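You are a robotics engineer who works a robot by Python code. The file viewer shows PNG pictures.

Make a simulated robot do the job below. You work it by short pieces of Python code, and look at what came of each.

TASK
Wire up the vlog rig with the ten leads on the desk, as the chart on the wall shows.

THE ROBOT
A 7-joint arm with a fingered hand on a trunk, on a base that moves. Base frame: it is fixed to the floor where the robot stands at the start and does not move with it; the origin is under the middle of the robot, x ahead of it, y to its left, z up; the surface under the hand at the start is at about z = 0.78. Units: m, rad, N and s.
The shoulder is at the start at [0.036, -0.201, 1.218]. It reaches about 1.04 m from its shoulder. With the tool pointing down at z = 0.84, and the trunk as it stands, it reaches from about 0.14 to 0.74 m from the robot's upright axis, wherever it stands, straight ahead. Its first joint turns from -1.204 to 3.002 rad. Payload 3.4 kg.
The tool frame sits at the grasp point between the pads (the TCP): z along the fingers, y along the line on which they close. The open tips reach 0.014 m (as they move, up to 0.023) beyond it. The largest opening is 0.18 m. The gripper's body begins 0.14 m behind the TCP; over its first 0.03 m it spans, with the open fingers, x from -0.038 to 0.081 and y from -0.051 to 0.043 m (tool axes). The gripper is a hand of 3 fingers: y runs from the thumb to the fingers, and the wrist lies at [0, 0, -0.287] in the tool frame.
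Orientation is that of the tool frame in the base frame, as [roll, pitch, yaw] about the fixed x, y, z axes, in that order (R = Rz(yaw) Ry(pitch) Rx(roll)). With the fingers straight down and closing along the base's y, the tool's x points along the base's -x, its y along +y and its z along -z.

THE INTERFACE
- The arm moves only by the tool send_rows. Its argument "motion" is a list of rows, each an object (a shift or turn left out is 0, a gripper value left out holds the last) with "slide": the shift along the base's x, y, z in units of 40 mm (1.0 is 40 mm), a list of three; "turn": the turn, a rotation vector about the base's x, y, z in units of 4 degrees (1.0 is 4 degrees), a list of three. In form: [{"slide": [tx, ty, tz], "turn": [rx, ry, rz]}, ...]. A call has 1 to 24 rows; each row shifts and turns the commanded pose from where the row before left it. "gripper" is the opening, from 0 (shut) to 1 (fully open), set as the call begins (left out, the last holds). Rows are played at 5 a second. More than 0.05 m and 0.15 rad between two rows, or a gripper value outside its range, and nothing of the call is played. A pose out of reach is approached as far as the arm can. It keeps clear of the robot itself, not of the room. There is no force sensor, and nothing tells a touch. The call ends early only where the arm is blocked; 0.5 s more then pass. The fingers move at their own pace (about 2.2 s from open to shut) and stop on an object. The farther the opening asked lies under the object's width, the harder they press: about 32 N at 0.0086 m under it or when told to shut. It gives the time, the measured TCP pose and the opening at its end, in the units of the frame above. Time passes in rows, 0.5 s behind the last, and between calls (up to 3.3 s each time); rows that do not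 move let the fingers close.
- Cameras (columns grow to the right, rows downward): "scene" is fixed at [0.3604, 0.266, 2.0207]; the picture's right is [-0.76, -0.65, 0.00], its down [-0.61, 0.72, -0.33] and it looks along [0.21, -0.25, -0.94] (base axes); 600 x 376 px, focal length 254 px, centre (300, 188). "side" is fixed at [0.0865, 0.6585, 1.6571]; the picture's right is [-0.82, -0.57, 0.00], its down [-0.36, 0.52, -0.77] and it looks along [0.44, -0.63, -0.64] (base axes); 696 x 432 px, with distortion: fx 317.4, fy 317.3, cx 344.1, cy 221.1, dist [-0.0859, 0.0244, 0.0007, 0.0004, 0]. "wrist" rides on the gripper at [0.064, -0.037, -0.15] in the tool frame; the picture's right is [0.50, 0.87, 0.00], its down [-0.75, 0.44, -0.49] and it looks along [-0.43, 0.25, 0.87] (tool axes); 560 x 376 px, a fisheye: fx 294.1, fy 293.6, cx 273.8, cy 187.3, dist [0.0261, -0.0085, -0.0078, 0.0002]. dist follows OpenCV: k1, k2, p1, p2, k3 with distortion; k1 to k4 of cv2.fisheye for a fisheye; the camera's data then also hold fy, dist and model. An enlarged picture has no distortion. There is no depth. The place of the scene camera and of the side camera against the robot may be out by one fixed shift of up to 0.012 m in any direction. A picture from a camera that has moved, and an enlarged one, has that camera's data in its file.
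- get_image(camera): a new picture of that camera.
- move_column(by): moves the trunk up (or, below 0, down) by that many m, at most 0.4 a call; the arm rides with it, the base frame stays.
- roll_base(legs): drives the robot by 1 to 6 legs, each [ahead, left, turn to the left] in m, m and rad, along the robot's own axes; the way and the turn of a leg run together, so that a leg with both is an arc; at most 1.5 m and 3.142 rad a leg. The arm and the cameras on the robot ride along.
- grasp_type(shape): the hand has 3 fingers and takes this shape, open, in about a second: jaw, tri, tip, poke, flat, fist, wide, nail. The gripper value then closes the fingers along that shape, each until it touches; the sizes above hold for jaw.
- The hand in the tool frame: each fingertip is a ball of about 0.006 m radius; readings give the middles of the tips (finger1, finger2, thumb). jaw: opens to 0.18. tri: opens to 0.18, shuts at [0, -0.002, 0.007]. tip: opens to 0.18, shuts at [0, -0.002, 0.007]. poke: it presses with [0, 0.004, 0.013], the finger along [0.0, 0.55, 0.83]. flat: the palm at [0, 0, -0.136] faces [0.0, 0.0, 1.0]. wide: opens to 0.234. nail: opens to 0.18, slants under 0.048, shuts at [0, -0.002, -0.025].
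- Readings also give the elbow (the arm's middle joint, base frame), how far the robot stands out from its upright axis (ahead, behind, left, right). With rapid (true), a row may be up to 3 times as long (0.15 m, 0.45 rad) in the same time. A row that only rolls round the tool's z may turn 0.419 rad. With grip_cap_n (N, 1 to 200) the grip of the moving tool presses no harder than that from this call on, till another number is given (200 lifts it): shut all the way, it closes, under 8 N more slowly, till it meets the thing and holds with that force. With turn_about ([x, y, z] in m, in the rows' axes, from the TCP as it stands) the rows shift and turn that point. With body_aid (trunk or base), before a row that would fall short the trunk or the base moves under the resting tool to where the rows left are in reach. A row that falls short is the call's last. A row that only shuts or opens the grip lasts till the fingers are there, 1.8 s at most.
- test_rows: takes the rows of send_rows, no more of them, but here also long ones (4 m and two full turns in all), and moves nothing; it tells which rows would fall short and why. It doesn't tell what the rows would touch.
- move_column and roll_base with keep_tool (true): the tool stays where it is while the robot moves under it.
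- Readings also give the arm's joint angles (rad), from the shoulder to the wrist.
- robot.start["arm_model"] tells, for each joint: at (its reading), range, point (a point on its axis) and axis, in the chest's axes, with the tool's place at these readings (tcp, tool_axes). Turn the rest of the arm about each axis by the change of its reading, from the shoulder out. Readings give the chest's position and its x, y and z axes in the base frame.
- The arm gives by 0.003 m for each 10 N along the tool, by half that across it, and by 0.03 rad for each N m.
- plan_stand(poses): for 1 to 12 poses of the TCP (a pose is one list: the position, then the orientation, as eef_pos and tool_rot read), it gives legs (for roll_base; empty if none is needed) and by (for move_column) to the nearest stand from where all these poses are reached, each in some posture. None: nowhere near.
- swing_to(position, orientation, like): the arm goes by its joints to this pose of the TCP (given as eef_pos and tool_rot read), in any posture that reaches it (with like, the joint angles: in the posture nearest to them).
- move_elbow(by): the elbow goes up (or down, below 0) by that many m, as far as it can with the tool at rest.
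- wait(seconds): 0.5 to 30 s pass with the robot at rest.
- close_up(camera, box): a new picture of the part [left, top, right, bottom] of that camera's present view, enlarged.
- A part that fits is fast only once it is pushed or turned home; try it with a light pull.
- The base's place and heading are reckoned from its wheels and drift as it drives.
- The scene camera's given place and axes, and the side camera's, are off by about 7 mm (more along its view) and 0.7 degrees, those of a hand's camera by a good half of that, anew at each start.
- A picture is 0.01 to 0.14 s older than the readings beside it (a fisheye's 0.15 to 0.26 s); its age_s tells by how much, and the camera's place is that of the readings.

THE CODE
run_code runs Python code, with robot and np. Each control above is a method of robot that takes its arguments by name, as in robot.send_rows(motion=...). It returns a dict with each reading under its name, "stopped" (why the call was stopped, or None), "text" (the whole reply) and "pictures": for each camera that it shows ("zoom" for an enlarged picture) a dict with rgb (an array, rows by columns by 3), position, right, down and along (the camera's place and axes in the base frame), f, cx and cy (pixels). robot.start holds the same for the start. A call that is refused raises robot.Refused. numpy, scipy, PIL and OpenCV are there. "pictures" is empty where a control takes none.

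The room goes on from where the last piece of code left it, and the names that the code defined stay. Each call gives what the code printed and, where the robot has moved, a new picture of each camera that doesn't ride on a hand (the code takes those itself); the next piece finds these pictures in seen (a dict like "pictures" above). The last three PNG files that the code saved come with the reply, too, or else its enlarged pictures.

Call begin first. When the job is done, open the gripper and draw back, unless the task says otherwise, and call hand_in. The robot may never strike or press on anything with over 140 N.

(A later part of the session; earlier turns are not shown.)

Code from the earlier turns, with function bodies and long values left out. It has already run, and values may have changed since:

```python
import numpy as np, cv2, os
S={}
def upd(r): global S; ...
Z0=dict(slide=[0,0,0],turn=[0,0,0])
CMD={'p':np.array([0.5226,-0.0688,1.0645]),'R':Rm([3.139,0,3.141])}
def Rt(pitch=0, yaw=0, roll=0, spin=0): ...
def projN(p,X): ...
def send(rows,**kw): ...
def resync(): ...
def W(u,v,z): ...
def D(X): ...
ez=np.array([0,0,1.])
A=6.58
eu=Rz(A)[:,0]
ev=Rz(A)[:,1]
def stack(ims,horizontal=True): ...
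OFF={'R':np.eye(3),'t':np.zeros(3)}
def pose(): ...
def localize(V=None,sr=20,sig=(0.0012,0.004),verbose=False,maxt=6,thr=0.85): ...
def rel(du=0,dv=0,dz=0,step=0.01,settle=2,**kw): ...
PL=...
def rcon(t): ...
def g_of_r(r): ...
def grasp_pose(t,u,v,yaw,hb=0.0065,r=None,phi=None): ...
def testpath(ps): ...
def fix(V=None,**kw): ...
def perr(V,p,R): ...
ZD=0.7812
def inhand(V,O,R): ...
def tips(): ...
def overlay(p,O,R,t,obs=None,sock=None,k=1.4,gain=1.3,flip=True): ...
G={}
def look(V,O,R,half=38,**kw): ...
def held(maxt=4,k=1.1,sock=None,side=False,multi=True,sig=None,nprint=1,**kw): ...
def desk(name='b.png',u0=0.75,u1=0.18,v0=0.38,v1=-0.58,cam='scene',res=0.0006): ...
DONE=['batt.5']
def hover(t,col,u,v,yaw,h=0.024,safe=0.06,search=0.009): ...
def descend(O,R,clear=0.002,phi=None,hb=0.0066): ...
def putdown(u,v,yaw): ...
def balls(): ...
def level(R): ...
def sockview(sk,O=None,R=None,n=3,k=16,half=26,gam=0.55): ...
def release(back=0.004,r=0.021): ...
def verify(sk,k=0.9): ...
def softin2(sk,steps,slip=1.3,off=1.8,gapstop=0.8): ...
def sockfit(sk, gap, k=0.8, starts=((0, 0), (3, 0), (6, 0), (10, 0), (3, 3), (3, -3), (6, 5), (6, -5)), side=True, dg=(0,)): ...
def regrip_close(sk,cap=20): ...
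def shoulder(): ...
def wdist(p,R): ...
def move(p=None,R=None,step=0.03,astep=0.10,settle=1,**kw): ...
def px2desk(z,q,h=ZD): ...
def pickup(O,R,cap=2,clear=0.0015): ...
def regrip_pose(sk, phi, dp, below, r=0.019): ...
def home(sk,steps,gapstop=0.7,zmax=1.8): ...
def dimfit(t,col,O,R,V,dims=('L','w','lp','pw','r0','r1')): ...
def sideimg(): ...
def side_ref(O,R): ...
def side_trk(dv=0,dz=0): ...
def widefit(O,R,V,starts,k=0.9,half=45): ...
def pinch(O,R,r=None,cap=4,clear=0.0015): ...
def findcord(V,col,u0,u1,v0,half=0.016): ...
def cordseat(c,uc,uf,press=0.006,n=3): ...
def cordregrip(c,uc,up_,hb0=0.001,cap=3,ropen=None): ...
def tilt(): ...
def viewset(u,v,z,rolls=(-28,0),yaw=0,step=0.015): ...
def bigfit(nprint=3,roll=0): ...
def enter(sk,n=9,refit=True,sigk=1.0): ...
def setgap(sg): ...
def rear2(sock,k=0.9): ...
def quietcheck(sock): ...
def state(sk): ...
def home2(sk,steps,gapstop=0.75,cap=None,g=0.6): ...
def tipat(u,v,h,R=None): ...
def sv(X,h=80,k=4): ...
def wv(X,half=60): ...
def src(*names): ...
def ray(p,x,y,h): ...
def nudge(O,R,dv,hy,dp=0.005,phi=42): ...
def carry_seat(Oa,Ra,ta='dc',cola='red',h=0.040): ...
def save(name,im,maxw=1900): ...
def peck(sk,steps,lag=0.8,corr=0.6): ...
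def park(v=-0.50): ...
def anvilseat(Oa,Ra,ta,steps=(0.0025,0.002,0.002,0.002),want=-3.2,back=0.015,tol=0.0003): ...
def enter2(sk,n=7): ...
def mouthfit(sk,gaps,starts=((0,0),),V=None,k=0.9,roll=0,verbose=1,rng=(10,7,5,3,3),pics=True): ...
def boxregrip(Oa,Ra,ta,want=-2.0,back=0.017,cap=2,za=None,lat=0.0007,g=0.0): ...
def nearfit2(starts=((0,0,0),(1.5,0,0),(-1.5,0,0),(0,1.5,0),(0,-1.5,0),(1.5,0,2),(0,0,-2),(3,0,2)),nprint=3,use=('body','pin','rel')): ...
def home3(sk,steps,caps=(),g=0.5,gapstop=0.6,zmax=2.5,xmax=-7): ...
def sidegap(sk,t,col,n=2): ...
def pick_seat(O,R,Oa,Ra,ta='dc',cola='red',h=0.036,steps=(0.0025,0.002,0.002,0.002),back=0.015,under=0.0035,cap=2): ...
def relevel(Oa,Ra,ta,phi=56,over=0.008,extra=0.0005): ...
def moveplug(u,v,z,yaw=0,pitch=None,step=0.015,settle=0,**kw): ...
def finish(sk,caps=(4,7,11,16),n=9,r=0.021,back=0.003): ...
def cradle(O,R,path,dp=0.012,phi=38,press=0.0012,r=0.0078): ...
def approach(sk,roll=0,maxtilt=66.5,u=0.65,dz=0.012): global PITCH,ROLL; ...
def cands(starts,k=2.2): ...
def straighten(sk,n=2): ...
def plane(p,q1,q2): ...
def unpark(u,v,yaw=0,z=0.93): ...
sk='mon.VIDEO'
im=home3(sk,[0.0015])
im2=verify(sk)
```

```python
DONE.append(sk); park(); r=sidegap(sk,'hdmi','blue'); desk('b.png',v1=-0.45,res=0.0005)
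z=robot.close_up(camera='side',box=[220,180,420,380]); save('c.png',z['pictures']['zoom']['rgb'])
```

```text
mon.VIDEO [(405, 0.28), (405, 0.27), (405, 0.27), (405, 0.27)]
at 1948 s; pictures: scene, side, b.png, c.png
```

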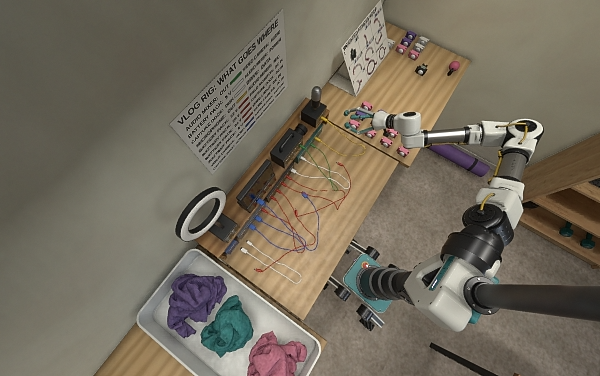

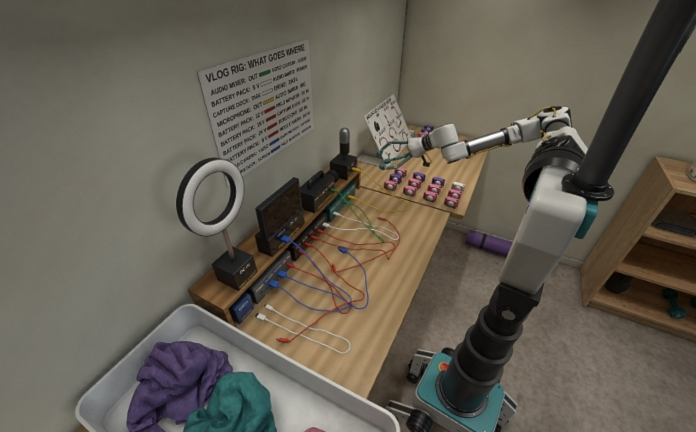

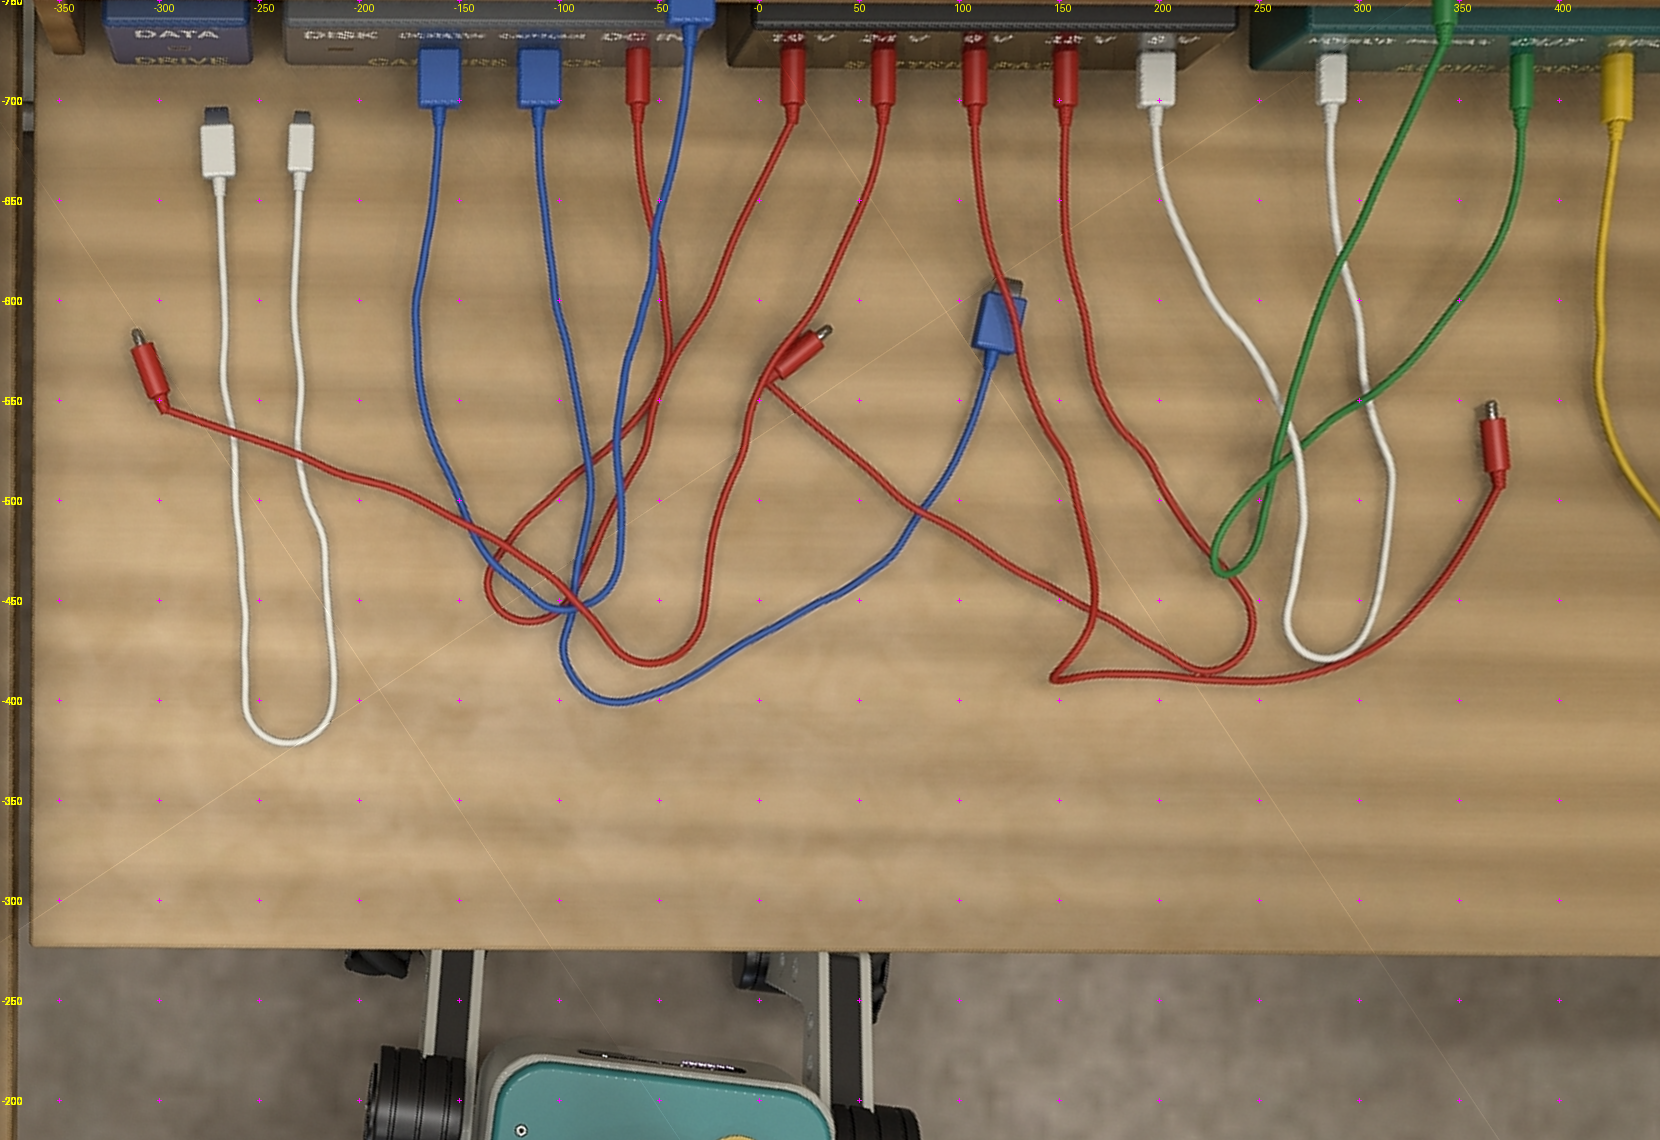

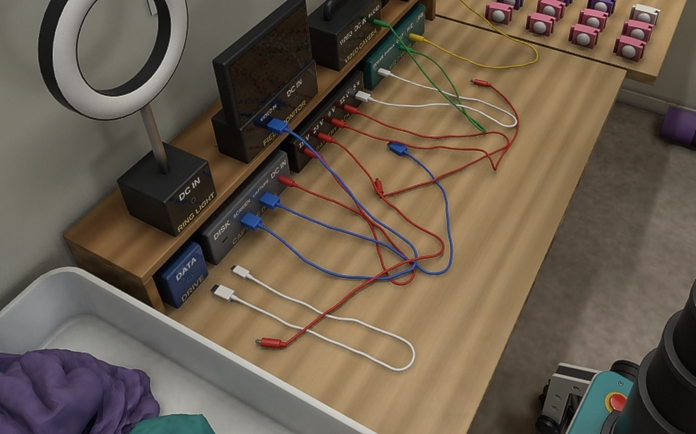

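```python
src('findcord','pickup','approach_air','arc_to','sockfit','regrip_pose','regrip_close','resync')
for name,(t,u,v,yaw,hb) in dict(usbaG=('usba',0.672,0.2636,2,0.006),data=('usbc',0.712,0.2816,0,0.033),disk=('usba',0.712,0.2035,0,0.033),r1=('dc',0.568,0.305,17,0.016)).items():
    pg,Rg=grasp_pose(t,u,v,yaw,hb=hb); print(name,testpath([(W(0.58,0.2,0.99),Rt(55,A,0,30)),(pg+ez*0.05-eu*0.03,Rg),(pg,Rg)])[:400])
print(PL['usba'],PL['usbc'])
```

```text
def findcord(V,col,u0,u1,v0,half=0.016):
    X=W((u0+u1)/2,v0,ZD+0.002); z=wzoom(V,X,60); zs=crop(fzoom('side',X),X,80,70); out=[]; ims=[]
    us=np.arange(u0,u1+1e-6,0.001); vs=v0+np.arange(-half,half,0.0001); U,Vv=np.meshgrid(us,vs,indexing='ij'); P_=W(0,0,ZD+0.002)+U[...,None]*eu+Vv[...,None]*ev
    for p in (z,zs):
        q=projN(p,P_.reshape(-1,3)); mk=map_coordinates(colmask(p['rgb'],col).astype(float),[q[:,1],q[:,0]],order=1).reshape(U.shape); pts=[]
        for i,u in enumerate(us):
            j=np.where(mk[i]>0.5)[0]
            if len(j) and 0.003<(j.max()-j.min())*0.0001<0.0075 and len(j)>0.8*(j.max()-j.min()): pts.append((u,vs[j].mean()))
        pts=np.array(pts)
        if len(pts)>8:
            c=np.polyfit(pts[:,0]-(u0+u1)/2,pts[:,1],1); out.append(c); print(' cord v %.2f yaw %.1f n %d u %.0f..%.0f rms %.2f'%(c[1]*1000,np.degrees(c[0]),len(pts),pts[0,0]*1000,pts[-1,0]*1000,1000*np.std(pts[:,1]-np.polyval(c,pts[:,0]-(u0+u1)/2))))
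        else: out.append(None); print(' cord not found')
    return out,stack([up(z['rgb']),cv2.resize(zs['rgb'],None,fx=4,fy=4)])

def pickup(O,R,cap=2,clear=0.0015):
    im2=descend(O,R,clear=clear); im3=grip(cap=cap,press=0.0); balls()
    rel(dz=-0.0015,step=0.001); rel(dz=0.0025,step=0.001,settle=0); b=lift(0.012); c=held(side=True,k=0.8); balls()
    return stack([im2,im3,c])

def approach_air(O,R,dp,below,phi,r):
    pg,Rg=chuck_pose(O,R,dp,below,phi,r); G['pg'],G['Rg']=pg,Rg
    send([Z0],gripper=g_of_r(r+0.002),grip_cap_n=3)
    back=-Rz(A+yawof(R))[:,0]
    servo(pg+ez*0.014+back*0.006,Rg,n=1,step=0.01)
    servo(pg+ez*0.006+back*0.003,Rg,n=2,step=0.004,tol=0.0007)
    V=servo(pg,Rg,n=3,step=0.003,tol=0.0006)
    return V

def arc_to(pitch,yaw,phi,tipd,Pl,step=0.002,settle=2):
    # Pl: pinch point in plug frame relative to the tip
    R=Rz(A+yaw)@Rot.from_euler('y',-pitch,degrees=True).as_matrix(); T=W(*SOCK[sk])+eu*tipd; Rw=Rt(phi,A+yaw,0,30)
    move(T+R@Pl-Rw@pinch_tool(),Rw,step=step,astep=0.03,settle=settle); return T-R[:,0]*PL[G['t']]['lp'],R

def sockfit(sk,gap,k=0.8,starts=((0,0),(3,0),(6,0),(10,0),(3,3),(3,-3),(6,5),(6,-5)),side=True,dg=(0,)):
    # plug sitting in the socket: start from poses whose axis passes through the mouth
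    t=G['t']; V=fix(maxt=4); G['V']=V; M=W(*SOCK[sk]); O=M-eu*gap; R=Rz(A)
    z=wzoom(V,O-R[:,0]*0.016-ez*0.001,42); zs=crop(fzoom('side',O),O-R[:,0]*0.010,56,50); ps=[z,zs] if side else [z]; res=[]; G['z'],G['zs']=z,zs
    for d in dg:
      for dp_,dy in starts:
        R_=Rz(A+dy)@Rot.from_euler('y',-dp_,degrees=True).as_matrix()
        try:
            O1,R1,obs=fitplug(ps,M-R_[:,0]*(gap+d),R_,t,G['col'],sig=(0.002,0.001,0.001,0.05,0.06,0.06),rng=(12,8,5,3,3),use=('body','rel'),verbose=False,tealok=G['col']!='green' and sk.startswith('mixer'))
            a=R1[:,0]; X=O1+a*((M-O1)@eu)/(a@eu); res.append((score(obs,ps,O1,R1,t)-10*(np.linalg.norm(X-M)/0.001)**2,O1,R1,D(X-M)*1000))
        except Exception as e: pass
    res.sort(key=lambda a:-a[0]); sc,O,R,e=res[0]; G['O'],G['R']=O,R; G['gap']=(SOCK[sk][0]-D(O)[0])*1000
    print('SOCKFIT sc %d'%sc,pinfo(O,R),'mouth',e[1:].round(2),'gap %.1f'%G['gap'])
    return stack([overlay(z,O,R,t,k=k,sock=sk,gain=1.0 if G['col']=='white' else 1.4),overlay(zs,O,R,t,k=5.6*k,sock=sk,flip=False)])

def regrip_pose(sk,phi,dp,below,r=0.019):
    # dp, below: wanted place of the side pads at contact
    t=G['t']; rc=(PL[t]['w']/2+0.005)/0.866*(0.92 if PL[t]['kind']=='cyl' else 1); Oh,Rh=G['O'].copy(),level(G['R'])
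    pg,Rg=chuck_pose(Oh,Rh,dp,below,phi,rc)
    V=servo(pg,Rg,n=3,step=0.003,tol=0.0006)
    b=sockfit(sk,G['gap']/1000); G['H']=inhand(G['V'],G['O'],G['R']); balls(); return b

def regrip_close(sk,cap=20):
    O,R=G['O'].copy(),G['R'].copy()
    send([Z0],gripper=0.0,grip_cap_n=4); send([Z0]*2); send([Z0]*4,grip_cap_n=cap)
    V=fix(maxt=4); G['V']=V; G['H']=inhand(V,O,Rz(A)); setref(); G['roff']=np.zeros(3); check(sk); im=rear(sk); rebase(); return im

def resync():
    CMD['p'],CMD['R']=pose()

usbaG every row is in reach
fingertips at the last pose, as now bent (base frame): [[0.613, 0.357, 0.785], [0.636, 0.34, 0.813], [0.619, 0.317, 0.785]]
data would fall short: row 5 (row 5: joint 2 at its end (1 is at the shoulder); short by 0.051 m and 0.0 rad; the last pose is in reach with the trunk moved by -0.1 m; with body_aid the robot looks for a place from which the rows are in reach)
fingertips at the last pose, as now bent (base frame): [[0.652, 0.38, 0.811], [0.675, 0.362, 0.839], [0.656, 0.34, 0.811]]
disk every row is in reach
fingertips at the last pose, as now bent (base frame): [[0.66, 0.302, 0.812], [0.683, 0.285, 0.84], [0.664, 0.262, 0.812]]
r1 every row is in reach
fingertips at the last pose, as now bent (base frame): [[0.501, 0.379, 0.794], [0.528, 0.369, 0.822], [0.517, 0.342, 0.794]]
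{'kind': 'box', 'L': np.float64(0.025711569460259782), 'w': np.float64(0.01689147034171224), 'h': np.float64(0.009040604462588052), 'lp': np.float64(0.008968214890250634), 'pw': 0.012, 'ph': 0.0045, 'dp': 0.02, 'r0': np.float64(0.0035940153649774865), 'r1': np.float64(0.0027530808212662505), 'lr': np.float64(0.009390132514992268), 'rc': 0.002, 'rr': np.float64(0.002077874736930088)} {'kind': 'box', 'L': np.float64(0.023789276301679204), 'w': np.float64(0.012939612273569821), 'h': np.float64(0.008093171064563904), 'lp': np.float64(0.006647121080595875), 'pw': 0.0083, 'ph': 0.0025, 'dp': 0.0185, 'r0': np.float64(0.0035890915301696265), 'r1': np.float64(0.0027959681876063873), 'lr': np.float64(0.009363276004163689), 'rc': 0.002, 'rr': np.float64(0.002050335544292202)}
at 1948 s; pictures: scene, side
```

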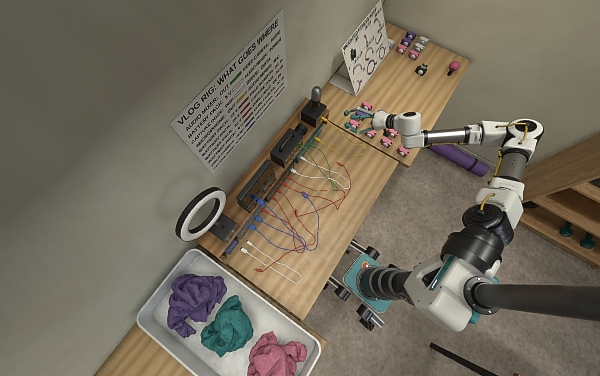

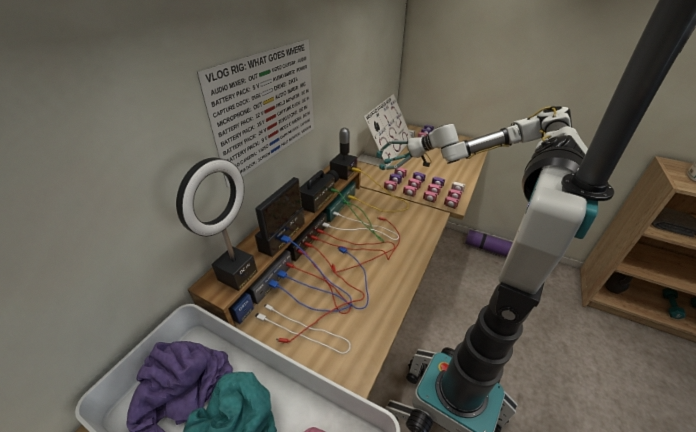

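```python
unpark(0.60,0.24,0,z=0.93); print(np.round(S['joint angles'],2),D(np.array(S['elbow'])),S['trunk travel left (down, up)'])
print(robot.start['arm_model'])
r=robot.move_column(by=-0.07,keep_tool=True); S.update(r); resync(); print(r['stopped'],np.round(S['joint angles'],2),D(np.array(S['elbow'])),D(CMD['p']),S['trunk travel left (down, up)'])
pg,Rg=grasp_pose('usbc',0.714,0.2816,0,hb=0.033); print(testpath([(pg+ez*0.05-eu*0.03,Rg),(pg,Rg)])[:400])
```

```text
[ 0.89 -0.25 -1.59  1.44 -0.09 -1.6   0.46] [ 0.2951 -0.111   1.0412] [-0.383, 0.159]
{'at': [1.54479, 0.50091, -1.09258, 1.57865, -1.64707, 2.01167, 2.61415], 'range': [[-1.15192, 2.96706], [-0.40143, 2.56563], [-2.56563, 2.56563], [0.03491, 2.51327], [-2.86234, 2.86234], [-2.00713, 2.00713], [-3.00197, 3.00197]], 'point': [[0.0156, -0.122, 0.0008], [0.0156, -0.1969, 0.0011], [0.1168, -0.2524, -0.001], [0.367, -0.3567, 0.0085], [0.4441, -0.2829, 0.059], [0.4907, -0.0601, 0.1636], [0.4939, -0.0604, 0.1087]], 'axis': [[-0.0002, -1.0, 0.0033], [-0.0225, -0.0033, -0.9997], [0.8768, -0.4804, -0.0181], [-0.2011, -0.4007, 0.8939], [0.4298, 0.7839, 0.4481], [-0.8624, 0.5035, -0.0535], [0.0585, -0.0058, -0.9983]], 'slides': [False, False, False, False, False, False, False], 'tcp': [0.5075, -0.0618, -0.1231], 'tool_axes': [[-0.9983, 0.0001, -0.0585], [0.0005, 1.0, -0.0057], [0.0585, -0.0058, -0.9983]]}
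None [ 0.98 -0.28 -1.51  1.55 -0.05 -1.73  0.38] [ 0.3167 -0.103   0.9904] [0.5998 0.2428 0.9322] [-0.313, 0.229]
would fall short: row 2 (row 2: joint 2 at its end (1 is at the shoulder); short by 0.004 m and 0.0 rad; the last pose is in reach with the trunk moved by -0.05 m; with body_aid the robot looks for a place from which the rows are in reach)
fingertips at the last pose, as now bent (base frame): [[0.653, 0.379, 0.811], [0.676, 0.362, 0.839], [0.658, 0.339, 0.811]]
at 1958 s; pictures: scene, side
```

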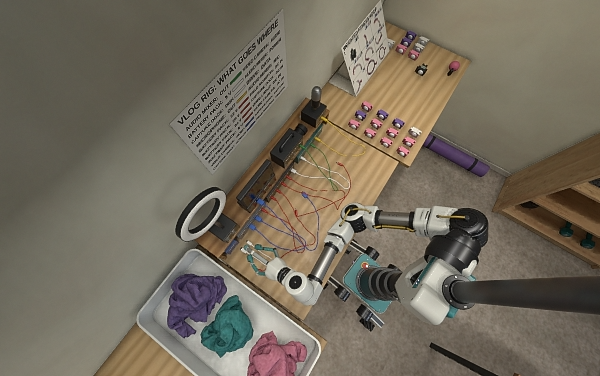

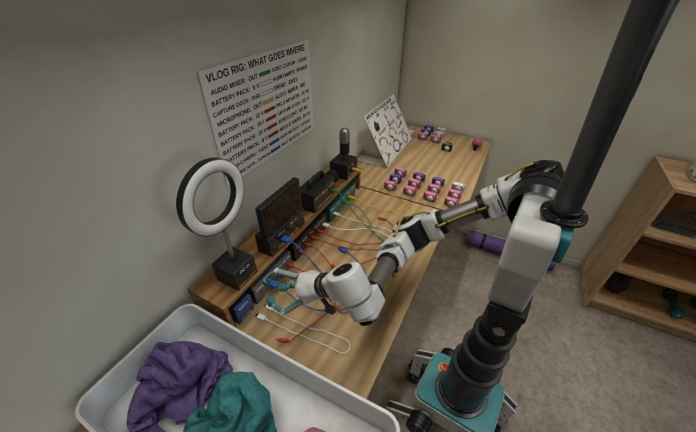

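```python
print(S['stands out'],S['robot x, y, heading'],S['chest position'])
z=robot.close_up(camera='scene',box=[270,200,460,376]); save('a.png',z['pictures']['zoom']['rgb'])
z=robot.close_up(camera='side',box=[330,280,560,432]); save('b.png',z['pictures']['zoom']['rgb'])
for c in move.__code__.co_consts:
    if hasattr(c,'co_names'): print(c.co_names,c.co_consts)
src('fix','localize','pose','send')
```

```text
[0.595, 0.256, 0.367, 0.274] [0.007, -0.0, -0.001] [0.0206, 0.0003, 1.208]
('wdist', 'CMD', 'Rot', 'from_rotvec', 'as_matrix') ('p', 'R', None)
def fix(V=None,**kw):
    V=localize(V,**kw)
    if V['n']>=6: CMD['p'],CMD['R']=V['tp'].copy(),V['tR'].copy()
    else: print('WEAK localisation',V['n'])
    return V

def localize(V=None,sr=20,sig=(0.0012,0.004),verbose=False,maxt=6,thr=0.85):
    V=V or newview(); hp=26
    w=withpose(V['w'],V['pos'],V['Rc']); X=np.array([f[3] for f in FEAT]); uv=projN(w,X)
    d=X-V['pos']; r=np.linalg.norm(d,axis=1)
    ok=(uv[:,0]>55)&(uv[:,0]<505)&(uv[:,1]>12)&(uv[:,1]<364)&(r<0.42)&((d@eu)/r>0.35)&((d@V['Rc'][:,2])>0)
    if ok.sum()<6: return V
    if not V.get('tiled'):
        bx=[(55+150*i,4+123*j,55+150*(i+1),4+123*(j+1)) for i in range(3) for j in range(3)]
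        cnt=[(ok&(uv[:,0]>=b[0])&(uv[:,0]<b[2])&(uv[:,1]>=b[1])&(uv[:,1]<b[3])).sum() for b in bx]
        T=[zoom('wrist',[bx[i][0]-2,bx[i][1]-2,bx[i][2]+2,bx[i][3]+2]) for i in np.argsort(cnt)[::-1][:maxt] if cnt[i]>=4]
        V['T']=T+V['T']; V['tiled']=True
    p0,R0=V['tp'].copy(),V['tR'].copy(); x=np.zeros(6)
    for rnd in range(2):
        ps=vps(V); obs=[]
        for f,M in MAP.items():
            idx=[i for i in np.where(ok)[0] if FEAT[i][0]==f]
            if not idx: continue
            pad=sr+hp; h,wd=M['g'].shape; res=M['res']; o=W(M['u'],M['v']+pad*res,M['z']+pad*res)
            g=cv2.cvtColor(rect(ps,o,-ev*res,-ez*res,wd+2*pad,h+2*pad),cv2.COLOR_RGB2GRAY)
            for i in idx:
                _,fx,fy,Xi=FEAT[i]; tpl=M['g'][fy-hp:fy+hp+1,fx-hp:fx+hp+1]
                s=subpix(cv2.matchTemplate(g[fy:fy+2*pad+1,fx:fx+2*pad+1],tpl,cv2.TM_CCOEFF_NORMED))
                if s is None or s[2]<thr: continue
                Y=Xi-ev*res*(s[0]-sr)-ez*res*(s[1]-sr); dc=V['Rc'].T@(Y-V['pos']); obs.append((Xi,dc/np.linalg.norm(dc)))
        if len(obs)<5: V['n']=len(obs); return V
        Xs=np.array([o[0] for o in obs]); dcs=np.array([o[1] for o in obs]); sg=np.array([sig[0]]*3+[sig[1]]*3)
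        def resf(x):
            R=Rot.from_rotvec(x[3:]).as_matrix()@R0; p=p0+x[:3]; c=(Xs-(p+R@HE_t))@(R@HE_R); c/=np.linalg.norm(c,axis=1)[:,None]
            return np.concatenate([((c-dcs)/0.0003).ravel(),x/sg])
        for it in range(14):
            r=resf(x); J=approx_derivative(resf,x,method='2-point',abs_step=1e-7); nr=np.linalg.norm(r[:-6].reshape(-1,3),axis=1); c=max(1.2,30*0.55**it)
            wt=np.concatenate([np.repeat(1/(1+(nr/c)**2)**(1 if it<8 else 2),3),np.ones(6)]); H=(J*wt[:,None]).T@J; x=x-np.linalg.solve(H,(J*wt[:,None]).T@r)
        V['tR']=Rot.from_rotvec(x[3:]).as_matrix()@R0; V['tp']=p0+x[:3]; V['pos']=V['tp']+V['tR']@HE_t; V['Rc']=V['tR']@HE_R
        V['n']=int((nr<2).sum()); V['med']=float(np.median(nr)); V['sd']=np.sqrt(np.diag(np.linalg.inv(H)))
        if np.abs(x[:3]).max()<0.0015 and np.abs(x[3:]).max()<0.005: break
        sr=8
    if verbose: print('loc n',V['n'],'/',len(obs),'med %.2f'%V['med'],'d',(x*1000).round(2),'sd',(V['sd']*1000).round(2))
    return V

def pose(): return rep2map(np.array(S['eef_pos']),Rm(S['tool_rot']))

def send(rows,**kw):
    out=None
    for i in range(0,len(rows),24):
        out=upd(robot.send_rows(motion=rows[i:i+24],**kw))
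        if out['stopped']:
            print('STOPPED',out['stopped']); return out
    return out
at 1958 s; pictures: a.png, b.png
```

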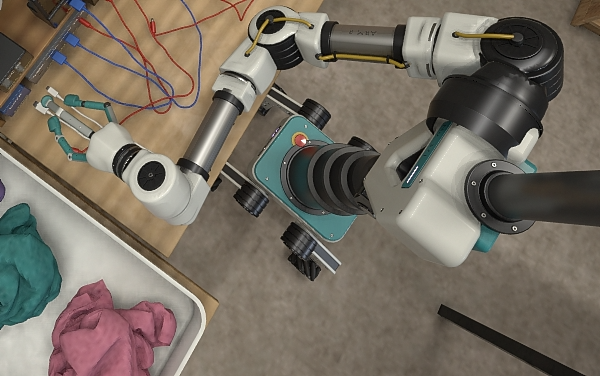

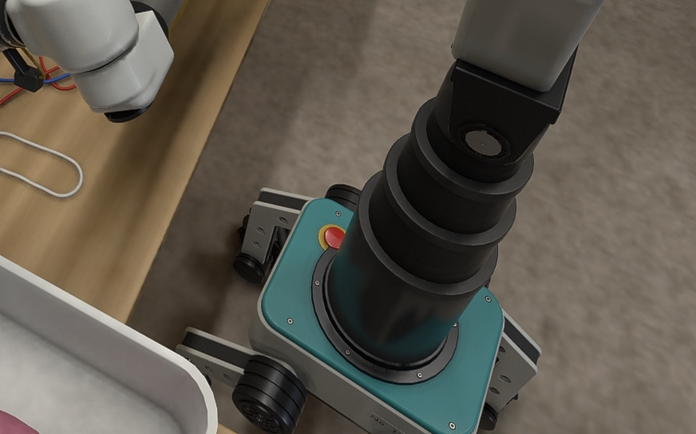

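```python
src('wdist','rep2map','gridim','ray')
z=robot.close_up(camera='scene',box=[280,220,420,340])['pictures']['zoom']; z2=robot.close_up(camera='side',box=[340,330,480,432])['pictures']['zoom']
ims=[]
for p in (z,z2):
    im=p['rgb'].copy()
    for zz,colr in ((0.0,(255,0,255)),(0.12,(0,255,0))):
        for u in np.arange(-0.3,0.41,0.1):
            for v in np.arange(-0.1,0.61,0.1):
                q=projN(p,W(u,v,zz))[0]
                if 0<q[0]<im.shape[1] and 0<q[1]<im.shape[0]:
                    cv2.circle(im,tuple(np.round(q).astype(int)),2,colr,-1)
                    if zz>0: cv2.putText(im,'%d,%d'%(round(u*10),round(v*10)),tuple(np.round(q+3).astype(int)),0,0.35,colr,1)
    ims.append(cv2.resize(im,None,fx=1.5,fy=1.5))
save('a.png',stack(ims))
```

```text
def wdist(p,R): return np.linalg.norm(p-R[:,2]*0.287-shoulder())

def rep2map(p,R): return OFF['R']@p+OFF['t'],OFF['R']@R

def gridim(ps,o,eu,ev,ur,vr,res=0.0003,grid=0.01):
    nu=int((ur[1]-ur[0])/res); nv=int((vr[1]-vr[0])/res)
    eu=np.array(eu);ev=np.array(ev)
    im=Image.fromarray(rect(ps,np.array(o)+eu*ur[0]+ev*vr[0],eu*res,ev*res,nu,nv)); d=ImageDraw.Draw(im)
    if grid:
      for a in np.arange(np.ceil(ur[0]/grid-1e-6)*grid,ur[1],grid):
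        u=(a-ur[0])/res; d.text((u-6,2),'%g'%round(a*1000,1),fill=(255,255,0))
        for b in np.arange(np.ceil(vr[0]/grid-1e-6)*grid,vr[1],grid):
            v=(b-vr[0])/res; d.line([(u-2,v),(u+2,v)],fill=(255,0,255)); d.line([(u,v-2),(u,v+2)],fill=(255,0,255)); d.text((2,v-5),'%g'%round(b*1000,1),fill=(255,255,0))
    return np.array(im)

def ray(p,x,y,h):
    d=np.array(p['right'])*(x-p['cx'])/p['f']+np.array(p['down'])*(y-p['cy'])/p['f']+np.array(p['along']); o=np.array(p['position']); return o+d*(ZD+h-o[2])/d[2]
at 1958 s; pictures: a.png
```

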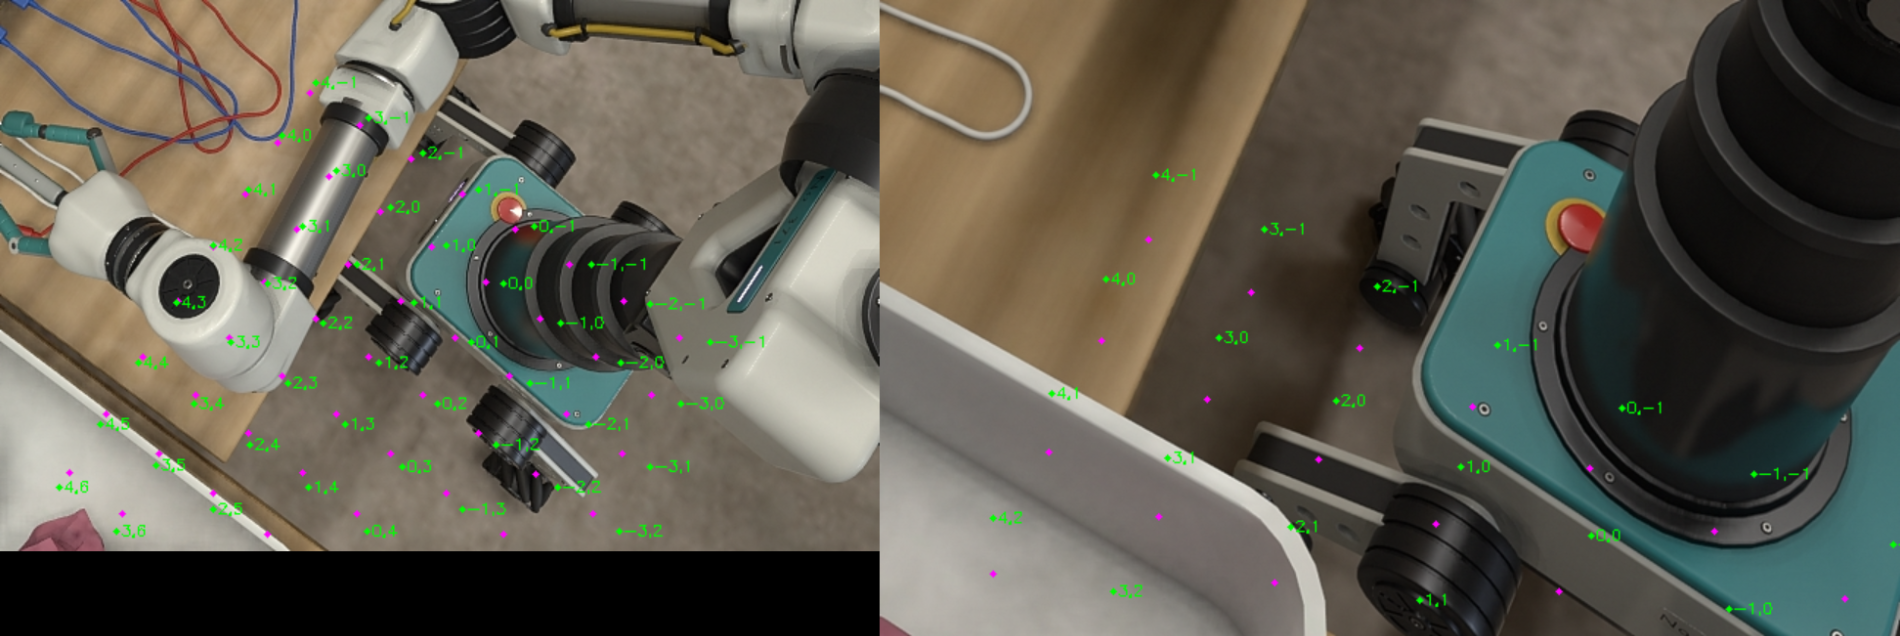

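```python
V=fix(); print('before',V['n'],(D(V['tp'])*1000).round(1),(D(pose()[0])*1000).round(1))
upd(robot.move_column(by=0.06,keep_tool=True)); resync()
r=upd(robot.roll_base(legs=[[-0.008,0.07,0.0]],keep_tool=True)); resync(); print(r['stopped'],S['robot x, y, heading'],np.round(S['joint angles'],2),D(np.array(S['elbow'])),S['trunk travel left (down, up)'])
send([Z0]*3); V=fix(verbose=True); V=fix(verbose=True); print('after',V['n'],(D(V['tp'])*1000).round(1),(D(pose()[0])*1000).round(1), shoulder())
pg,Rg=grasp_pose('usbc',0.714,0.2816,0,hb=0.033); print(testpath([(pg+ez*0.05-eu*0.03,Rg),(pg,Rg),(pg+ev*0.02+eu*0.01,Rg)])[:400])
```

```text
before 75 [599.1 242.2 933.2] [599.8 242.8 932.2]
None [-0.0072, 0.0619, 0.001] [ 0.89 -0.07 -1.56  1.67 -0.09 -1.64  0.42] [ 0.2999 -0.1113  1.0195] [-0.373, 0.17]
loc n 79 / 80 med 0.33 d [-0.42  1.16 -0.2  -0.99 -0.16 -0.11] sd [0.1  0.07 0.08 0.2  0.65 0.42]
loc n 79 / 80 med 0.33 d [-0.4   1.16 -0.19 -0.97 -0.1  -0.16] sd [0.1  0.07 0.08 0.2  0.65 0.42]
after 79 [599.1 240.9 932.3] [599.2 239.5 932.5] [ 0.0191 -0.1299  1.2664]
every row is in reach
fingertips at the last pose, as now bent (base frame): [[0.661, 0.4, 0.811], [0.684, 0.383, 0.838], [0.666, 0.36, 0.81]]
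at 1962 s; pictures: scene, side, 8625_zoom.png, 8626_zoom.png, 8627_zoom.png
```

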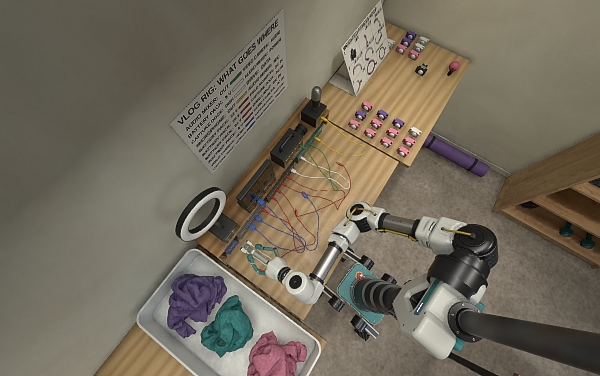

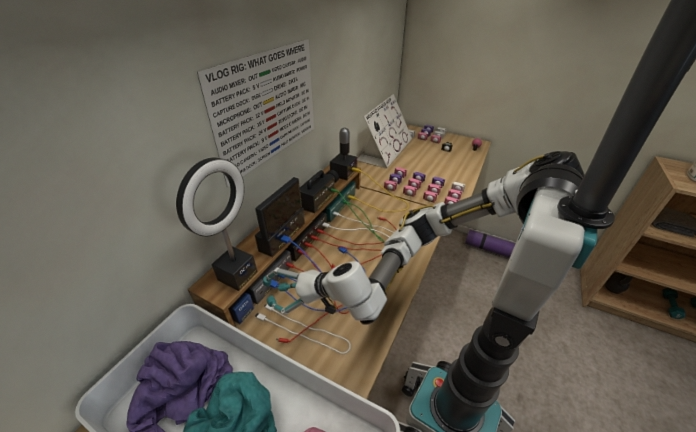

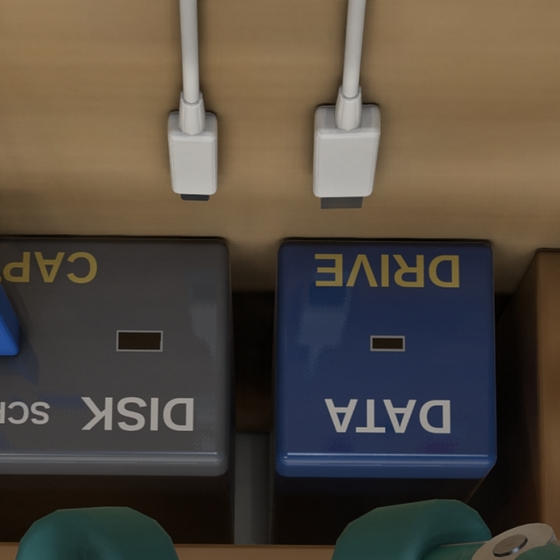

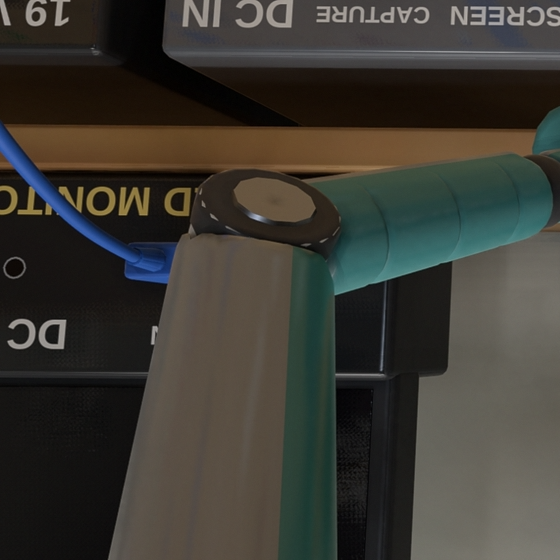

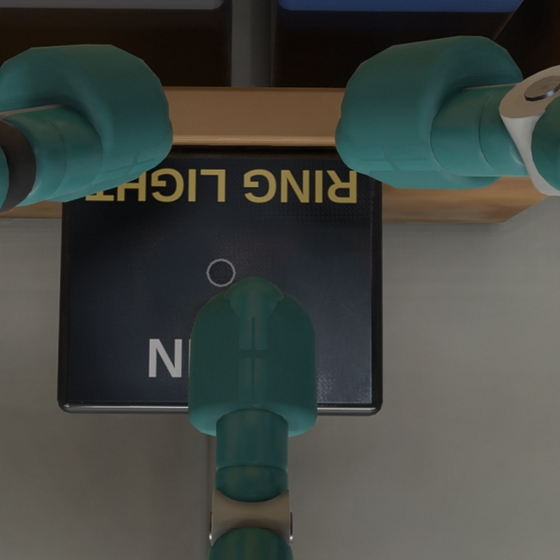

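```python
OFF['t']=OFF['t']+ev*0.0014; resync()
print(testpath([(lambda a:(a[0],a[1]))(grasp_pose('usbc',0.668,0.312,14,hb=0.006))])[:200])
r=hover('usbc','white',0.672,0.222,-1.5); O,R=r[0],r[1]; save('a.png',r[2])
```

```text
every row is in reach
fingertips at the last pose, as now bent (base frame): [[0.601, 0.397, 0.784], [0.627, 0.385, 0.811], [0.615, 0.359, 0.783]]
 coarse [672.5 222.2  -2. ] -0.9
 fit 0body:158/158 0rel:17/27 sd [0.41 0.04 0.13 0.38 0.18 0.13]
O [673.8 222.2 784.5] yaw -2.2 pitch(up) -0.3 roll -0.1
at 1967 s; pictures: scene, side, a.png
```

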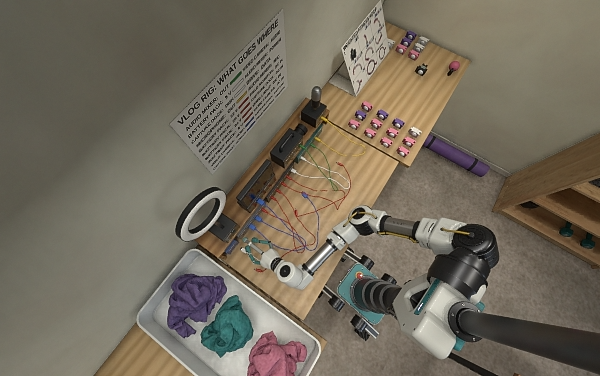

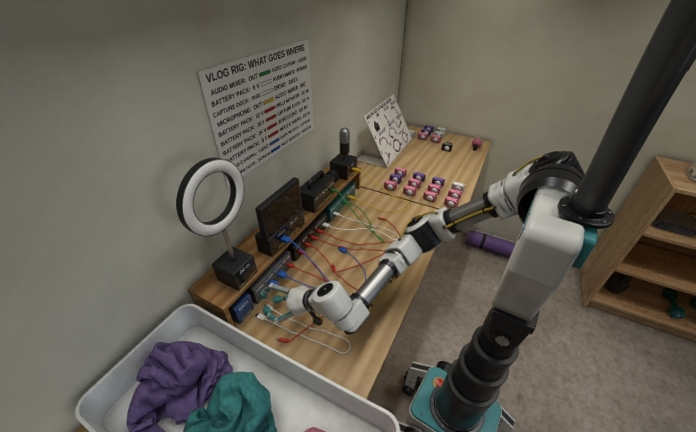

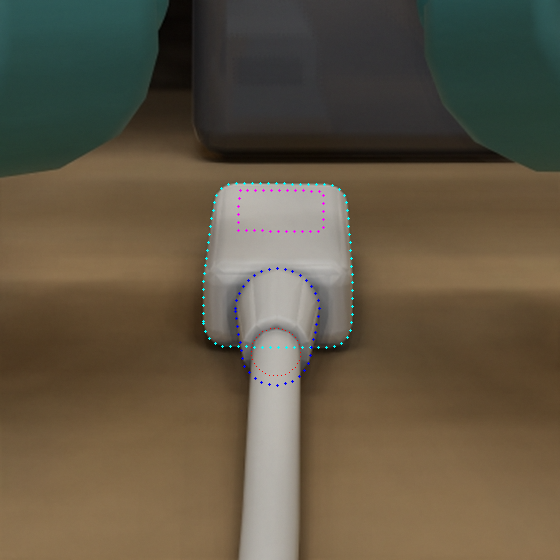

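```python
def pinch2(O,R,r=None,cap=2,clear=0.0012,hb=0.0058,lat=0.0004,lift=0.012):
    t=G['t']; a=descend(O+R[:,1]*lat,level(R),clear=clear,hb=hb); r=r or rcon(t)-0.003
    send([Z0],gripper=g_of_r(r),grip_cap_n=cap); last=None
    for i in range(8):
        send([Z0]*2); cur=tips()
        if last is not None and i>2 and np.abs(cur-last).max()<0.05: break
        last=cur
    V=localize(maxt=4); O1,R1,z=look(V,G['O'],G['R'],sig=(0.0008,0.002,0.0004,0.02,0.01,0.06),rng=(12,8,5,3,3)); G['H']=inhand(V,O1,R1); G['O'],G['R'],G['V']=O1,R1,V; balls(); print(tips(),perr(V,G['pg'],G['Rg'])[0])
    b=overlay(z,O1,R1,t,k=0.8,gain=1.0 if G['col']=='white' else 1.4)
    rel(dz=0.003,step=0.001,settle=0); rel(dz=lift,step=0.003,settle=2); c=held(side=True,k=0.8); balls()
    return stack([a,b,c])
save('a.png',pinch2(O,R))
```

```text
servo [ 0.35 -0.18  0.59] [0.07 0.08 0.16] 33
 servo [ 0.4  -0.73 -0.02] [0.06 0.04 0.08] 29
 down (array([ 0.07, -0.7 ,  0.44]), array([-0.34, -0.3 , -0.35])) [16.2 16.3 15. ]
 fit 0body:120/122 0rel:29/36 sd [0.43 0.05 0.08 0.38 0.16 0.15]
O [674.2 222.2 784.4] yaw -2.1 pitch(up) -0.2 roll 0.0
 fit 0body:60/63 0rel:34/39 sd [0.62 0.08 0.11 0.41 0.15 0.24]
balls in plug frame [[-18.5, 12.6, 3.0], [-9.5, -0.2, 17.0], [-18.8, -9.8, 3.5]]
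[13.9 10.5 11.4] [-0.28 -0.02 -0.98]
1977.1 sc 162 O [676.4 221.9 797.3] yaw -4.4 pitch(up) 0.9 roll -1.0 [13.9 10.5 13.2] n 38
balls in plug frame [[-19.7, 12.7, 3.7], [-10.4, -0.3, 17.3], [-19.7, -11.1, 2.4]]
at 1977 s; pictures: scene, side, a.png
```

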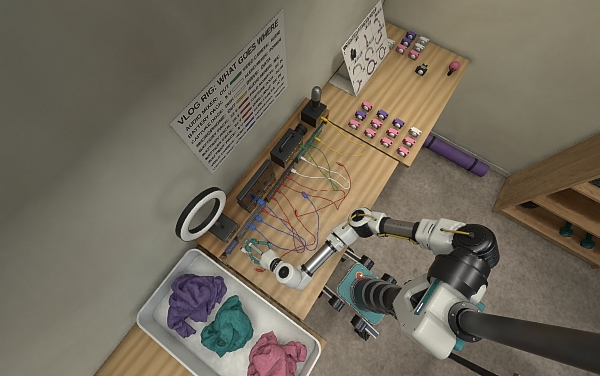

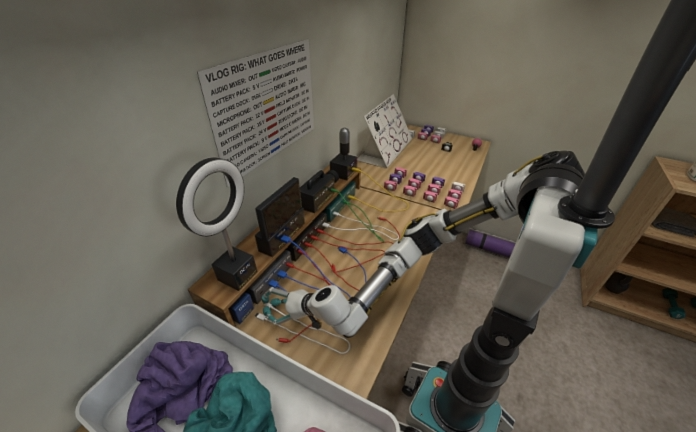

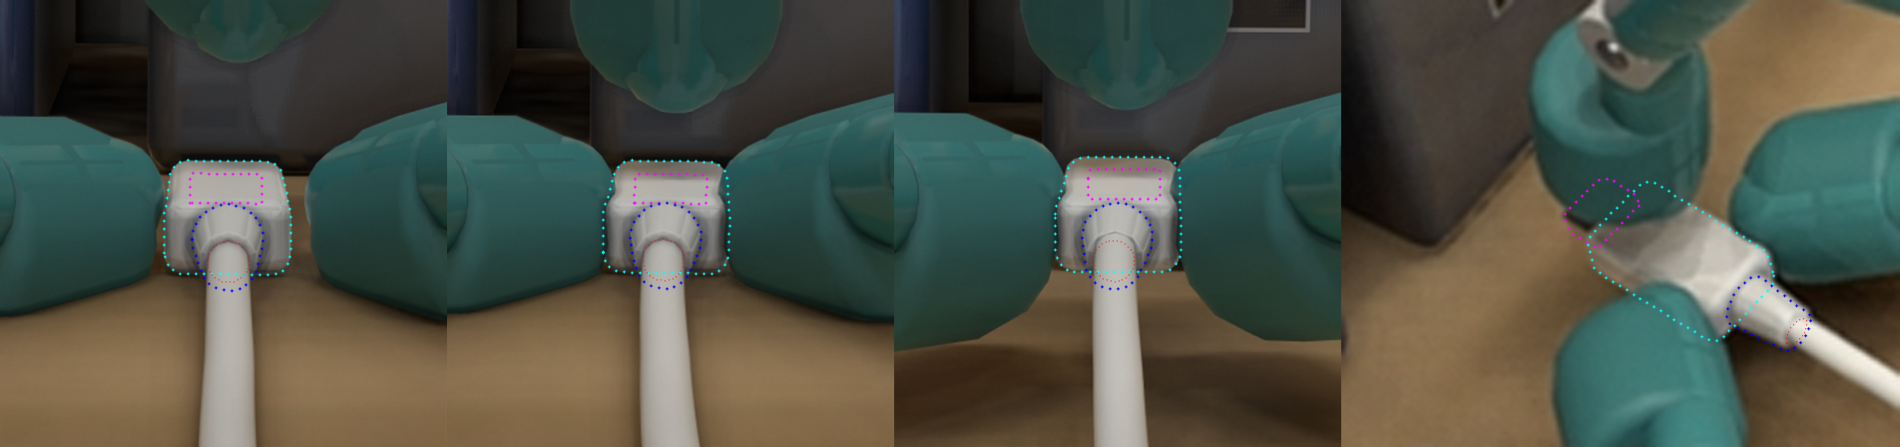

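```python
moveplug(0.672,0.235,ZD+0.024,2,step=0.006); moveplug(0.668,0.285,ZD+0.024,12,step=0.008,settle=1); print(tips())
moveplug(0.666,0.313,ZD+0.018,15,step=0.008,settle=2); print(tips())
r=putdown(0.666,0.313,15); OC,RC=r[0],r[1]; save('a.png',r[2])
z=robot.close_up(camera='side',box=[220,270,360,400]); save('c.png',z['pictures']['zoom']['rgb'])
```

```text
[13.9 10.5 13.2]
[13.9 10.5 13.2]
 coarse [662.4 314.6  22. ] -0.89
 fit 0body:142/142 0rel:30/38 sd [0.43 0.15 0.14 0.45 0.18 0.14]
O [664.  315.2 784.4] yaw 22.3 pitch(up) -0.2 roll 0.1
at 1986 s; pictures: scene, side, a.png, c.png
```

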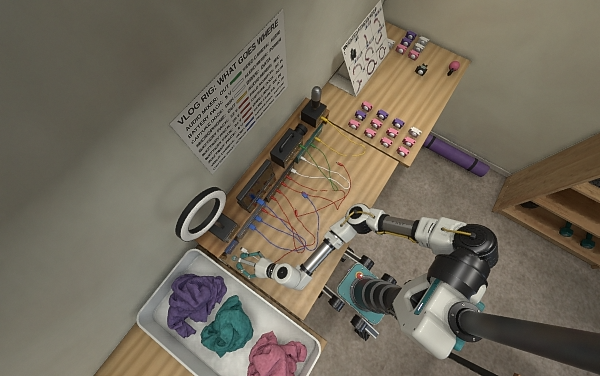

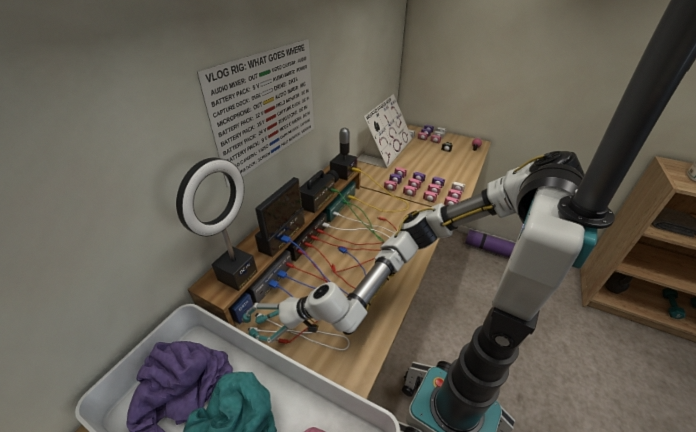

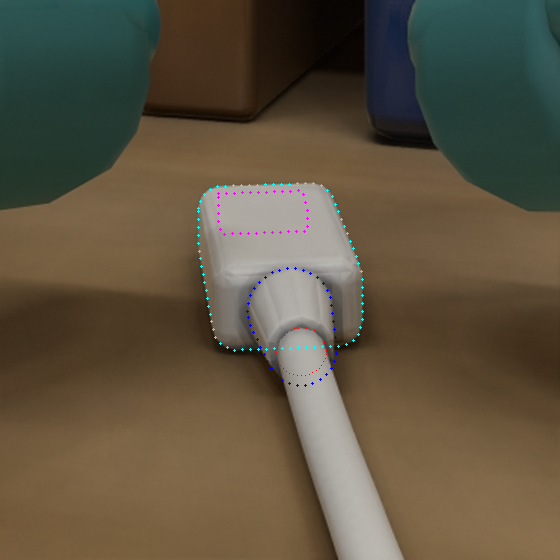

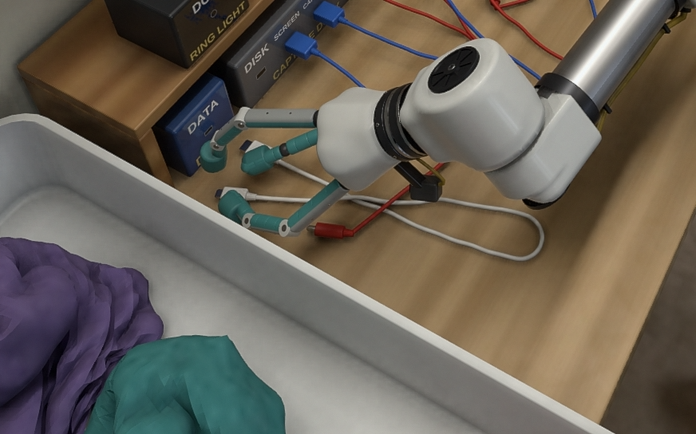

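```python
sk='dock.DISK'; r=hover('usba','white',0.672,0.2636,2,safe=0.04); O,R=r[0],r[1]; save('a.png',r[2]); desk('b.png',v1=0.1,res=0.0004)
```

```text
coarse [672.2 263.9   2.8] -0.91
 fit 0body:174/176 0pin:38/38 0rel:20/31 sd [0.31 0.06 0.11 0.25 0.11 0.16]
O [673.1 264.  785.9] yaw 3.0 pitch(up) 1.9 roll 0.2
at 1990 s; pictures: scene, side, a.png, b.png
```

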